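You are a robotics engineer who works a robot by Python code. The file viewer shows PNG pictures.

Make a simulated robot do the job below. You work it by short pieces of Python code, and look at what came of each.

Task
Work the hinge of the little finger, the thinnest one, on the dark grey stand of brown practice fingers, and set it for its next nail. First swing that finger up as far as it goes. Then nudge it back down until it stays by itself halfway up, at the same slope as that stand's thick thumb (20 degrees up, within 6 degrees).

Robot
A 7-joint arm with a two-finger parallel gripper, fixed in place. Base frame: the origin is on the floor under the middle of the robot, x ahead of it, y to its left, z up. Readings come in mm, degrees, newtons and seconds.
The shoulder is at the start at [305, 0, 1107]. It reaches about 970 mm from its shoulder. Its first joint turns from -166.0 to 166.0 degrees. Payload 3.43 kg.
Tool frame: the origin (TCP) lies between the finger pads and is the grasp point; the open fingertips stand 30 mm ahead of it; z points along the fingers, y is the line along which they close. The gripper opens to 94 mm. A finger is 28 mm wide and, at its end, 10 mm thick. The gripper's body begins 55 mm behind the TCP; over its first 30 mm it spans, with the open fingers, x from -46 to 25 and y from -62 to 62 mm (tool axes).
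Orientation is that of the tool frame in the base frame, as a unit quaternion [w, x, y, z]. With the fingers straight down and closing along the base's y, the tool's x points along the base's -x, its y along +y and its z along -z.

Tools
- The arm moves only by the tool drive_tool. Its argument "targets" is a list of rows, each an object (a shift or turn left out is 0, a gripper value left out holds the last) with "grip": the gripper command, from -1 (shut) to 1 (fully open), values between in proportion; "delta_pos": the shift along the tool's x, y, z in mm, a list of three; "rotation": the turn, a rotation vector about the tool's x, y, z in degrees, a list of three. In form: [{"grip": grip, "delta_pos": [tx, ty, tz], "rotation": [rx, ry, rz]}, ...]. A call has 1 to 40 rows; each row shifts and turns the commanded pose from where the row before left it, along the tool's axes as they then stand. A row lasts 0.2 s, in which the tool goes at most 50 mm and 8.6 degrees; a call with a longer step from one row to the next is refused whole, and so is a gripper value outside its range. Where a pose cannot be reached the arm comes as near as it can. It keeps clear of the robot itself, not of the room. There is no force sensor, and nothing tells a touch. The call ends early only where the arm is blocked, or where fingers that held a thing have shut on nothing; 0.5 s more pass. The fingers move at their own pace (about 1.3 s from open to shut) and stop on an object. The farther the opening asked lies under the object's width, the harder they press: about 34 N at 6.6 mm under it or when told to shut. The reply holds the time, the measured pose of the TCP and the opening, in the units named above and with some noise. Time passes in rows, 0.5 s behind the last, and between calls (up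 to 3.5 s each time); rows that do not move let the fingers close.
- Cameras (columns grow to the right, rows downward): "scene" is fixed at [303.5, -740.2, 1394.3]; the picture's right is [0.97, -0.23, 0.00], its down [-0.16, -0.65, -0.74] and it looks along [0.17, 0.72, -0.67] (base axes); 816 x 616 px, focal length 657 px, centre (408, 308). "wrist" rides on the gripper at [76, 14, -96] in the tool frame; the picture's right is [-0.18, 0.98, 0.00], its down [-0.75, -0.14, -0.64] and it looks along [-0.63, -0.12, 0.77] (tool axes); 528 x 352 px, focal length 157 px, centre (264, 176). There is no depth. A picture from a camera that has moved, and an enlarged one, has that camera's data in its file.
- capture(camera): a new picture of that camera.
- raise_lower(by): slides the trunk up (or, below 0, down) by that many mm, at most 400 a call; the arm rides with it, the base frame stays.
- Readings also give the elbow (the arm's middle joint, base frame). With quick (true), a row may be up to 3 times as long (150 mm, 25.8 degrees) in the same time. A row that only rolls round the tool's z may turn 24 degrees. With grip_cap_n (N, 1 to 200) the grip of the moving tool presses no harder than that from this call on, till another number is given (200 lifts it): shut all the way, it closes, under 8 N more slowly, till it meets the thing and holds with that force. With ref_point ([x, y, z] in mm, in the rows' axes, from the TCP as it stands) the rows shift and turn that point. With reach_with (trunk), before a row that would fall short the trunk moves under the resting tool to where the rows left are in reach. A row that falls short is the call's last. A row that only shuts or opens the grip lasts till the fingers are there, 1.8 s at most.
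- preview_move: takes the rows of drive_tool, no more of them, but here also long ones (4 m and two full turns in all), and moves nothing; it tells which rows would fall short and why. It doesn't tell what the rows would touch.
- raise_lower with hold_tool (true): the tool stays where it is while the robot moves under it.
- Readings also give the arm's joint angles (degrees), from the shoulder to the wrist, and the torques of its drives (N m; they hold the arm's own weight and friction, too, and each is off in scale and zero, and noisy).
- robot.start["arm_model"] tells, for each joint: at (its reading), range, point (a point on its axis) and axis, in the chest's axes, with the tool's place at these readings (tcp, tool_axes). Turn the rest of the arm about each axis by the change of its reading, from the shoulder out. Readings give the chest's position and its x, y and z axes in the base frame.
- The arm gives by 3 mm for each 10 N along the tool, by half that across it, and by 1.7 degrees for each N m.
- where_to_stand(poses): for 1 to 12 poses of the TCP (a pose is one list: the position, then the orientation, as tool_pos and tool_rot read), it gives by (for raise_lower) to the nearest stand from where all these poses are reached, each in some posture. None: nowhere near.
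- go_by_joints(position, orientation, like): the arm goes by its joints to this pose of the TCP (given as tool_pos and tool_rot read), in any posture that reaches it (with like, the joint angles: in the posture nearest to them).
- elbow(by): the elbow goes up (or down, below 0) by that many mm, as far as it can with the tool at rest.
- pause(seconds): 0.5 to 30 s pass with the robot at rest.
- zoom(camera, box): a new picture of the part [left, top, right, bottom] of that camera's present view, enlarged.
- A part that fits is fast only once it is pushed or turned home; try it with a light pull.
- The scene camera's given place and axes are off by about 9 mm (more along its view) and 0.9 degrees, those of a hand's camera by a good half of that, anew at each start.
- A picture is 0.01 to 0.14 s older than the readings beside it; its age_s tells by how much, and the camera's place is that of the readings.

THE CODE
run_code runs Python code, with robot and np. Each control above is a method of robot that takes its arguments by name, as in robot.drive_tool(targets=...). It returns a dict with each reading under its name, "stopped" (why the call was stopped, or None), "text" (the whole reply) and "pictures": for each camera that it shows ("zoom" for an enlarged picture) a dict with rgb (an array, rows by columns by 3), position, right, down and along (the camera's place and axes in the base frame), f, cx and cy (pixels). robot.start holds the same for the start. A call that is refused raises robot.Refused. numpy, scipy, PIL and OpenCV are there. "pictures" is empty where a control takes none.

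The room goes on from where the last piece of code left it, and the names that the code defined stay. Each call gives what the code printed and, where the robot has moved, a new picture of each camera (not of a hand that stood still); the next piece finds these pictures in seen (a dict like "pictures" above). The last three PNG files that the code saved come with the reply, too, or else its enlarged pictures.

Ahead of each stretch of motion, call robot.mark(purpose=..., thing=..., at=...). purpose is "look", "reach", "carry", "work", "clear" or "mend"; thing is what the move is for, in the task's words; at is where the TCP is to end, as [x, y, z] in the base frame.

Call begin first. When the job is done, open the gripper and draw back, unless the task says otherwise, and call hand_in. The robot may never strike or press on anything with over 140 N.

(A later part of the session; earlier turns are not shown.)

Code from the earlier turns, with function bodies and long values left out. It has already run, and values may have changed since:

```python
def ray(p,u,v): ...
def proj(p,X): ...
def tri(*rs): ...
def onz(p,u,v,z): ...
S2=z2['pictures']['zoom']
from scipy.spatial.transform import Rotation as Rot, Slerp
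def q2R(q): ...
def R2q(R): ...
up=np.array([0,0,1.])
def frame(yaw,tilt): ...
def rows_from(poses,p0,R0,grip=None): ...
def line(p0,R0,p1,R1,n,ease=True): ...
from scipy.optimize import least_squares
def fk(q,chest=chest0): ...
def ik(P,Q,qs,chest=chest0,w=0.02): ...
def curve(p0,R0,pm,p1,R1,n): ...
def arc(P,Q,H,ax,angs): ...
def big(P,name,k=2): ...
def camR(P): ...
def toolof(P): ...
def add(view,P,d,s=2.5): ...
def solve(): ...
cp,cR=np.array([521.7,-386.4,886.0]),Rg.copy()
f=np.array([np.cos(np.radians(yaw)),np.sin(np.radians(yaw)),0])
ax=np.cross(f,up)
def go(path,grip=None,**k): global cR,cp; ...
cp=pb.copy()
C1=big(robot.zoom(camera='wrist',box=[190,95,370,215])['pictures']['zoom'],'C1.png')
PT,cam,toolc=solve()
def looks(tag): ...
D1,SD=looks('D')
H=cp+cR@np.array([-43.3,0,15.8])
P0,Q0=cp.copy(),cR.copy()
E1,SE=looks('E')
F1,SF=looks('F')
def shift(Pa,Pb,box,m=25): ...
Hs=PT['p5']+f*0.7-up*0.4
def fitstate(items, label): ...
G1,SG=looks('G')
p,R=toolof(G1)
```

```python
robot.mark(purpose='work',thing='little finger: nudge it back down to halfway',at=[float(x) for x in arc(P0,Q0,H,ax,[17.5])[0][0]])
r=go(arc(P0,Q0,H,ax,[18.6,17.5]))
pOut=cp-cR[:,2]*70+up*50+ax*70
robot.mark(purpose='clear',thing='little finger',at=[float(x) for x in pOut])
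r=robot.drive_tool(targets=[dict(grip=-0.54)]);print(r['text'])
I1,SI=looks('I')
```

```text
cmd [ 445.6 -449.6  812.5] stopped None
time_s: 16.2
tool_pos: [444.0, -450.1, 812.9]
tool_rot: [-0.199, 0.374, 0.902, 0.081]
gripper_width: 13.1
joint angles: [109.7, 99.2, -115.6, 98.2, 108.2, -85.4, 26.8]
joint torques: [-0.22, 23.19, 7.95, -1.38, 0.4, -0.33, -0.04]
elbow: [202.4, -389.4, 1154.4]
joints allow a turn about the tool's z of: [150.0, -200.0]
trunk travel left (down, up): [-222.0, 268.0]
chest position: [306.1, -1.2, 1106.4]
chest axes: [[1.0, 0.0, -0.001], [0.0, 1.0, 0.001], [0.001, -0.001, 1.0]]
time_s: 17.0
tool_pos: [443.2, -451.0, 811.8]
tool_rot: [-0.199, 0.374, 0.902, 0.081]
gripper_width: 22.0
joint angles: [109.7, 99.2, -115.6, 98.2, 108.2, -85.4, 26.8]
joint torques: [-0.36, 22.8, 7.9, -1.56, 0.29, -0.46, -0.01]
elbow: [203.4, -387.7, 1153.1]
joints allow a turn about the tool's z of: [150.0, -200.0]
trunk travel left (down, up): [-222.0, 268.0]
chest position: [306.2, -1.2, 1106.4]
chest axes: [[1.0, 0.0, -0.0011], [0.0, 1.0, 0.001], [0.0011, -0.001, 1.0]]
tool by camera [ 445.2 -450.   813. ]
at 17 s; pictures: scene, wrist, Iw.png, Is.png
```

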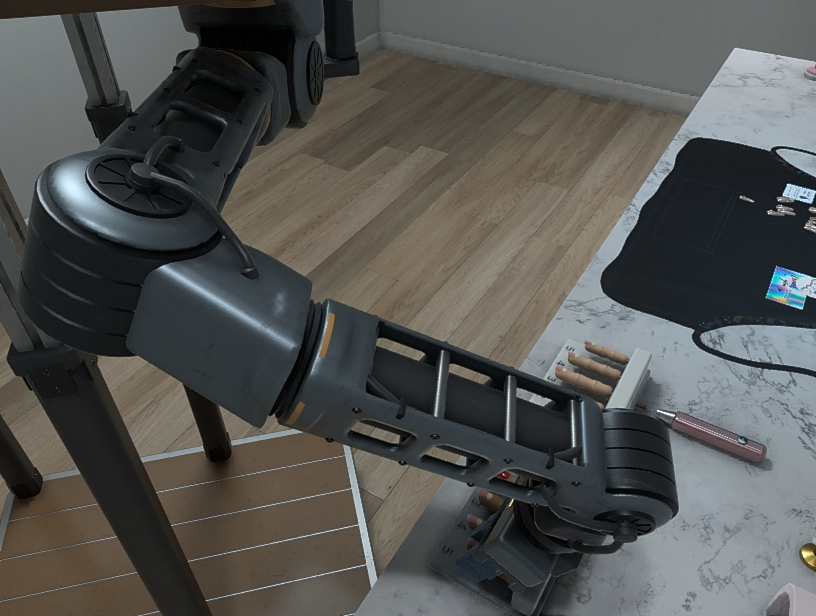

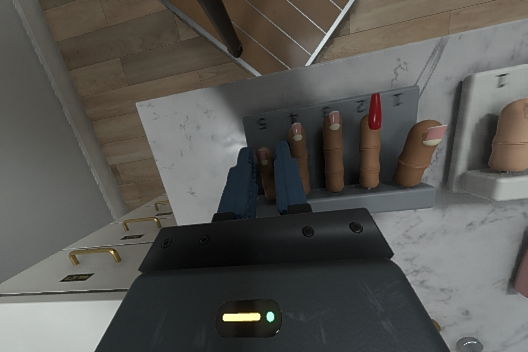

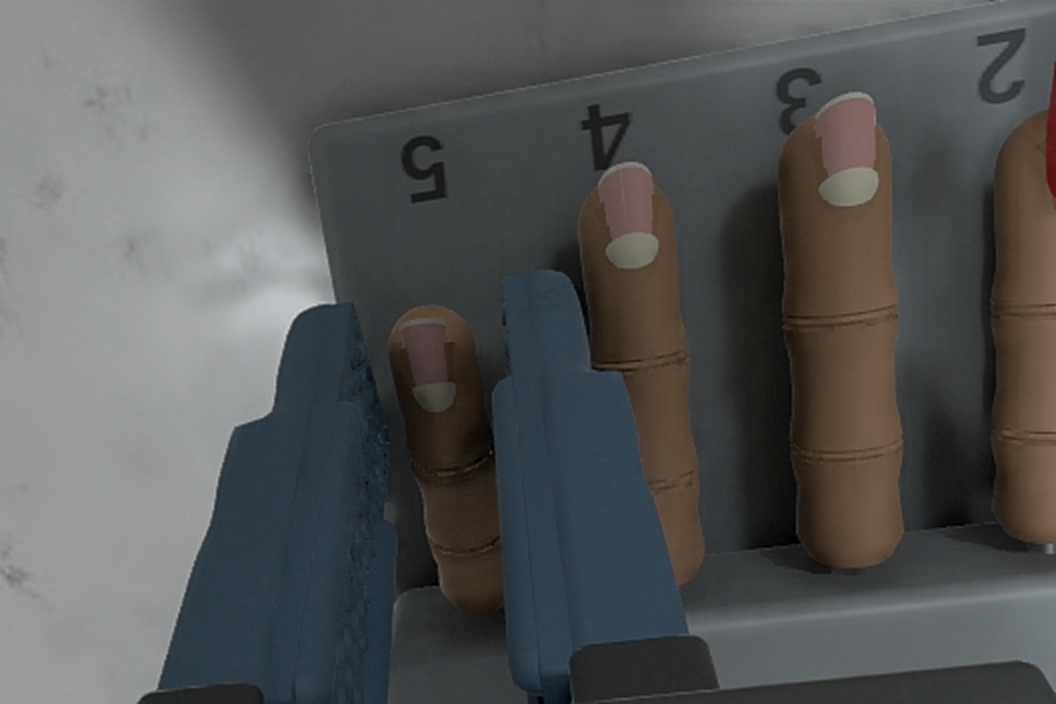

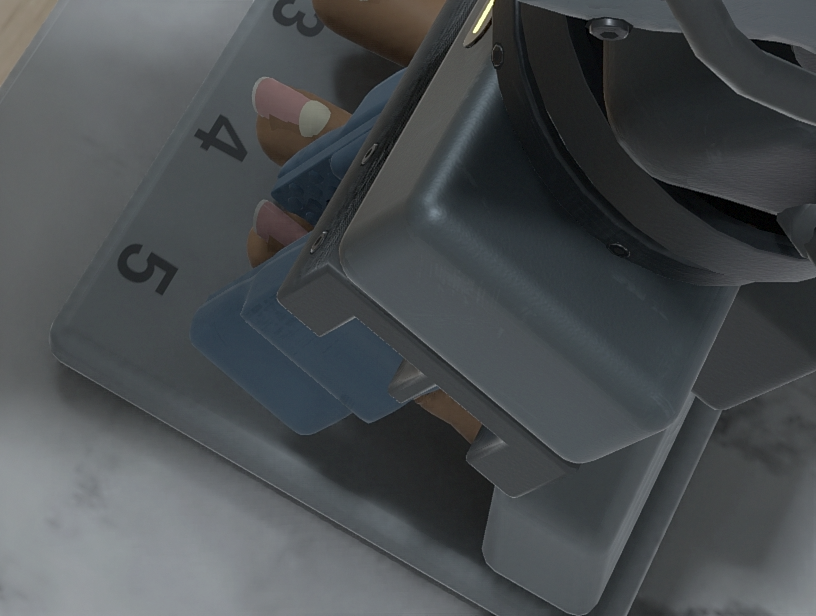

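```python
fitstate([('w',I1,dict(n5=(422,321),l5=(434,396),l4=(632,250),n4=(624,165),l3=(849,186),n3=(845,96),d5=(424,169))),
          ('s',SI,dict(n5=(258,210),l4=(315,119),n4=(256,89),d5=(147,269),d4=(222,140)))],'released')
zt=cR[:,2];p1=cp-zt*36
path=[(cp-zt*s,cR) for s in (7,20,36)]
for s in (0.2,0.4,0.6,0.78,0.92,1):
    path.append(((1-s)**2*p1+2*s*(1-s)*(p1-zt*45)+s*s*pOut,cR))
rows=rows_from(path,cp,cR)
for rw in rows[3:]:rw['grip']=1.0
pv=robot.preview_move(targets=rows)['text'];print(pv)
if 'every row' in pv:
    robot.mark(purpose='clear',thing='little finger',at=[float(x) for x in pOut])
    r=robot.drive_tool(targets=rows);cp,cR=path[-1];print(r['text'])
    J1=big(robot.zoom(camera='wrist',box=[150,30,330,150])['pictures']['zoom'],'Jw.png')
    SJ=big(robot.zoom(camera='scene',box=[435,510,555,610])['pictures']['zoom'],'Js.png',1)
    SJ1=big(robot.zoom(camera='scene',box=[410,420,610,616])['pictures']['zoom'],'Js1.png',1)
```

```text
released stand shift(ax,f,up) [-0.5 -0.7  0.3] rot [-0.3 -0.1  0.3] [0.3 0.3 0.3] finger 20.3 +- 0.5 cost 13.2
every row is in reach
time_s: 19.3
tool_pos: [514.1, -421.7, 923.5]
tool_rot: [-0.2, 0.374, 0.902, 0.08]
gripper_width: 93.7
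joint angles: [104.6, 107.7, -106.7, 99.9, 119.2, -91.9, 33.1]
joint torques: [0.21, 22.61, 8.68, -2.78, 0.41, -0.48, -0.07]
elbow: [243.2, -385.3, 1219.4]
joints allow a turn about the tool's z of: [20.0, -210.0]
trunk travel left (down, up): [-222.0, 268.0]
chest position: [306.7, -1.2, 1104.4]
chest axes: [[1.0, -0.0001, -0.0012], [0.0001, 1.0, 0.0009], [0.0012, -0.0009, 1.0]]
at 19 s; pictures: scene, wrist, Jw.png, Js.png, Js1.png
```

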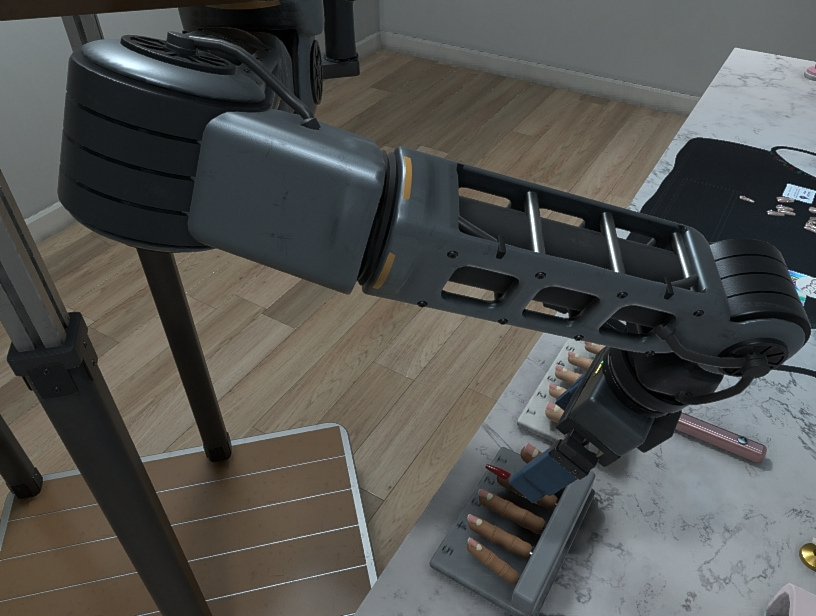

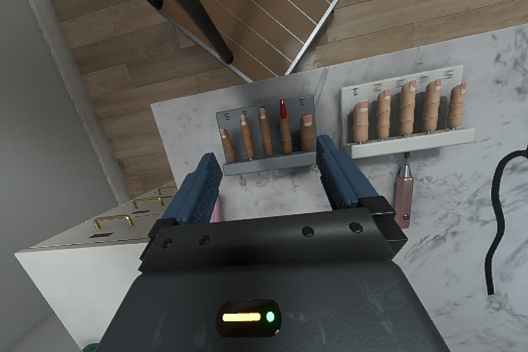

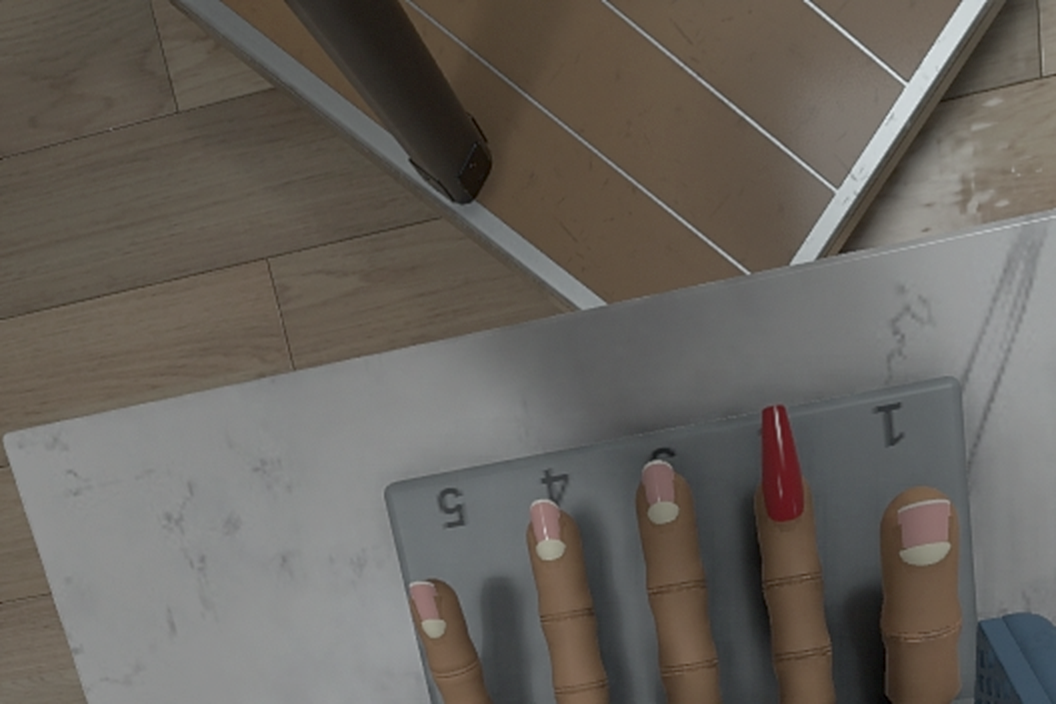

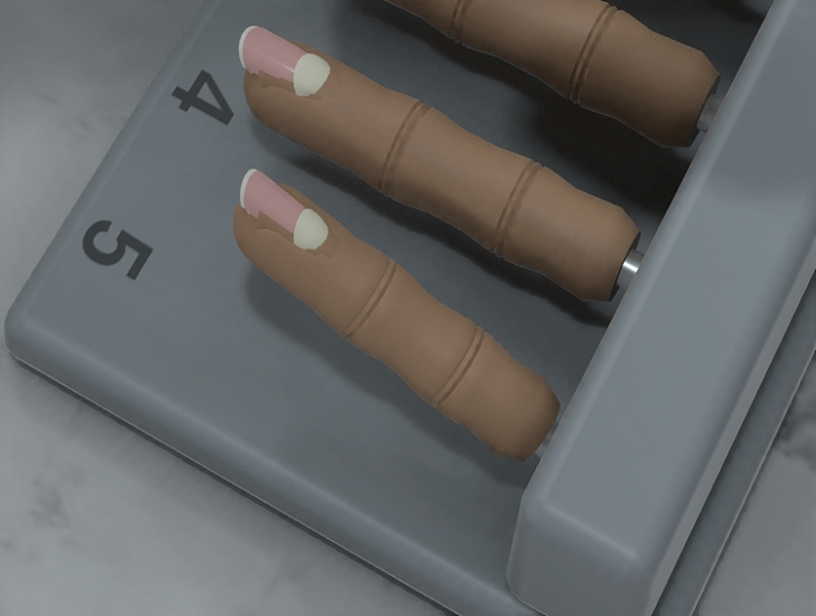

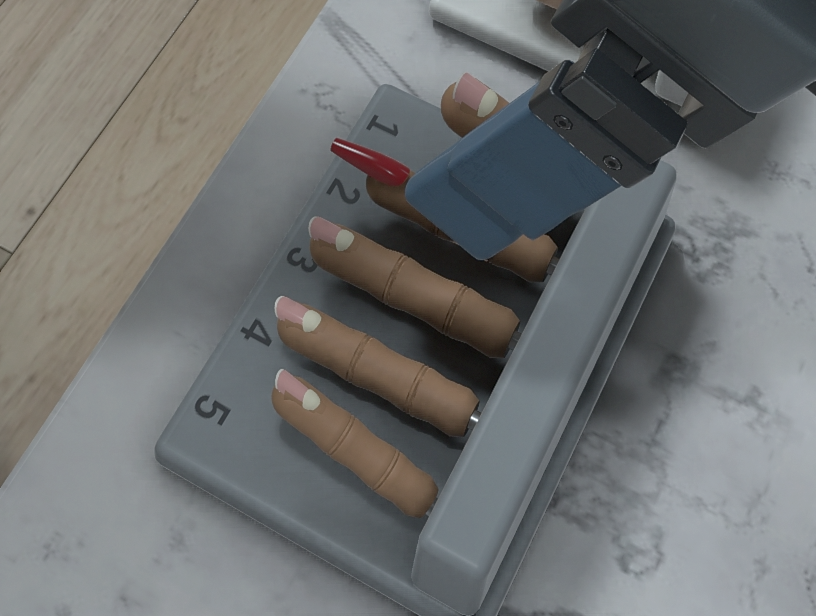

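```python
fitstate([('w',J1,dict(n5=(420,583),l5=(434,628),l4=(551,549),n4=(544,502),l3=(663,512),n3=(657,463),d5=(452,508),l1=(925,553),red=(774,406))),
          ('s',SJ,dict(n5=(245,183),l5=(311,229),l4=(312,74),n4=(245,41),d5=(117,250),d4=(204,100)))],'final')
```

```text
final stand shift(ax,f,up) [-0.7 -1.   0.9] rot [-0.   0.1  0.4] [0.3 0.4 0.2] finger 19.2 +- 0.6 cost 16.1
at 19 s; pictures: none, as the robot has not moved
```

Request:
hand_in()

```text
Handed in.
```

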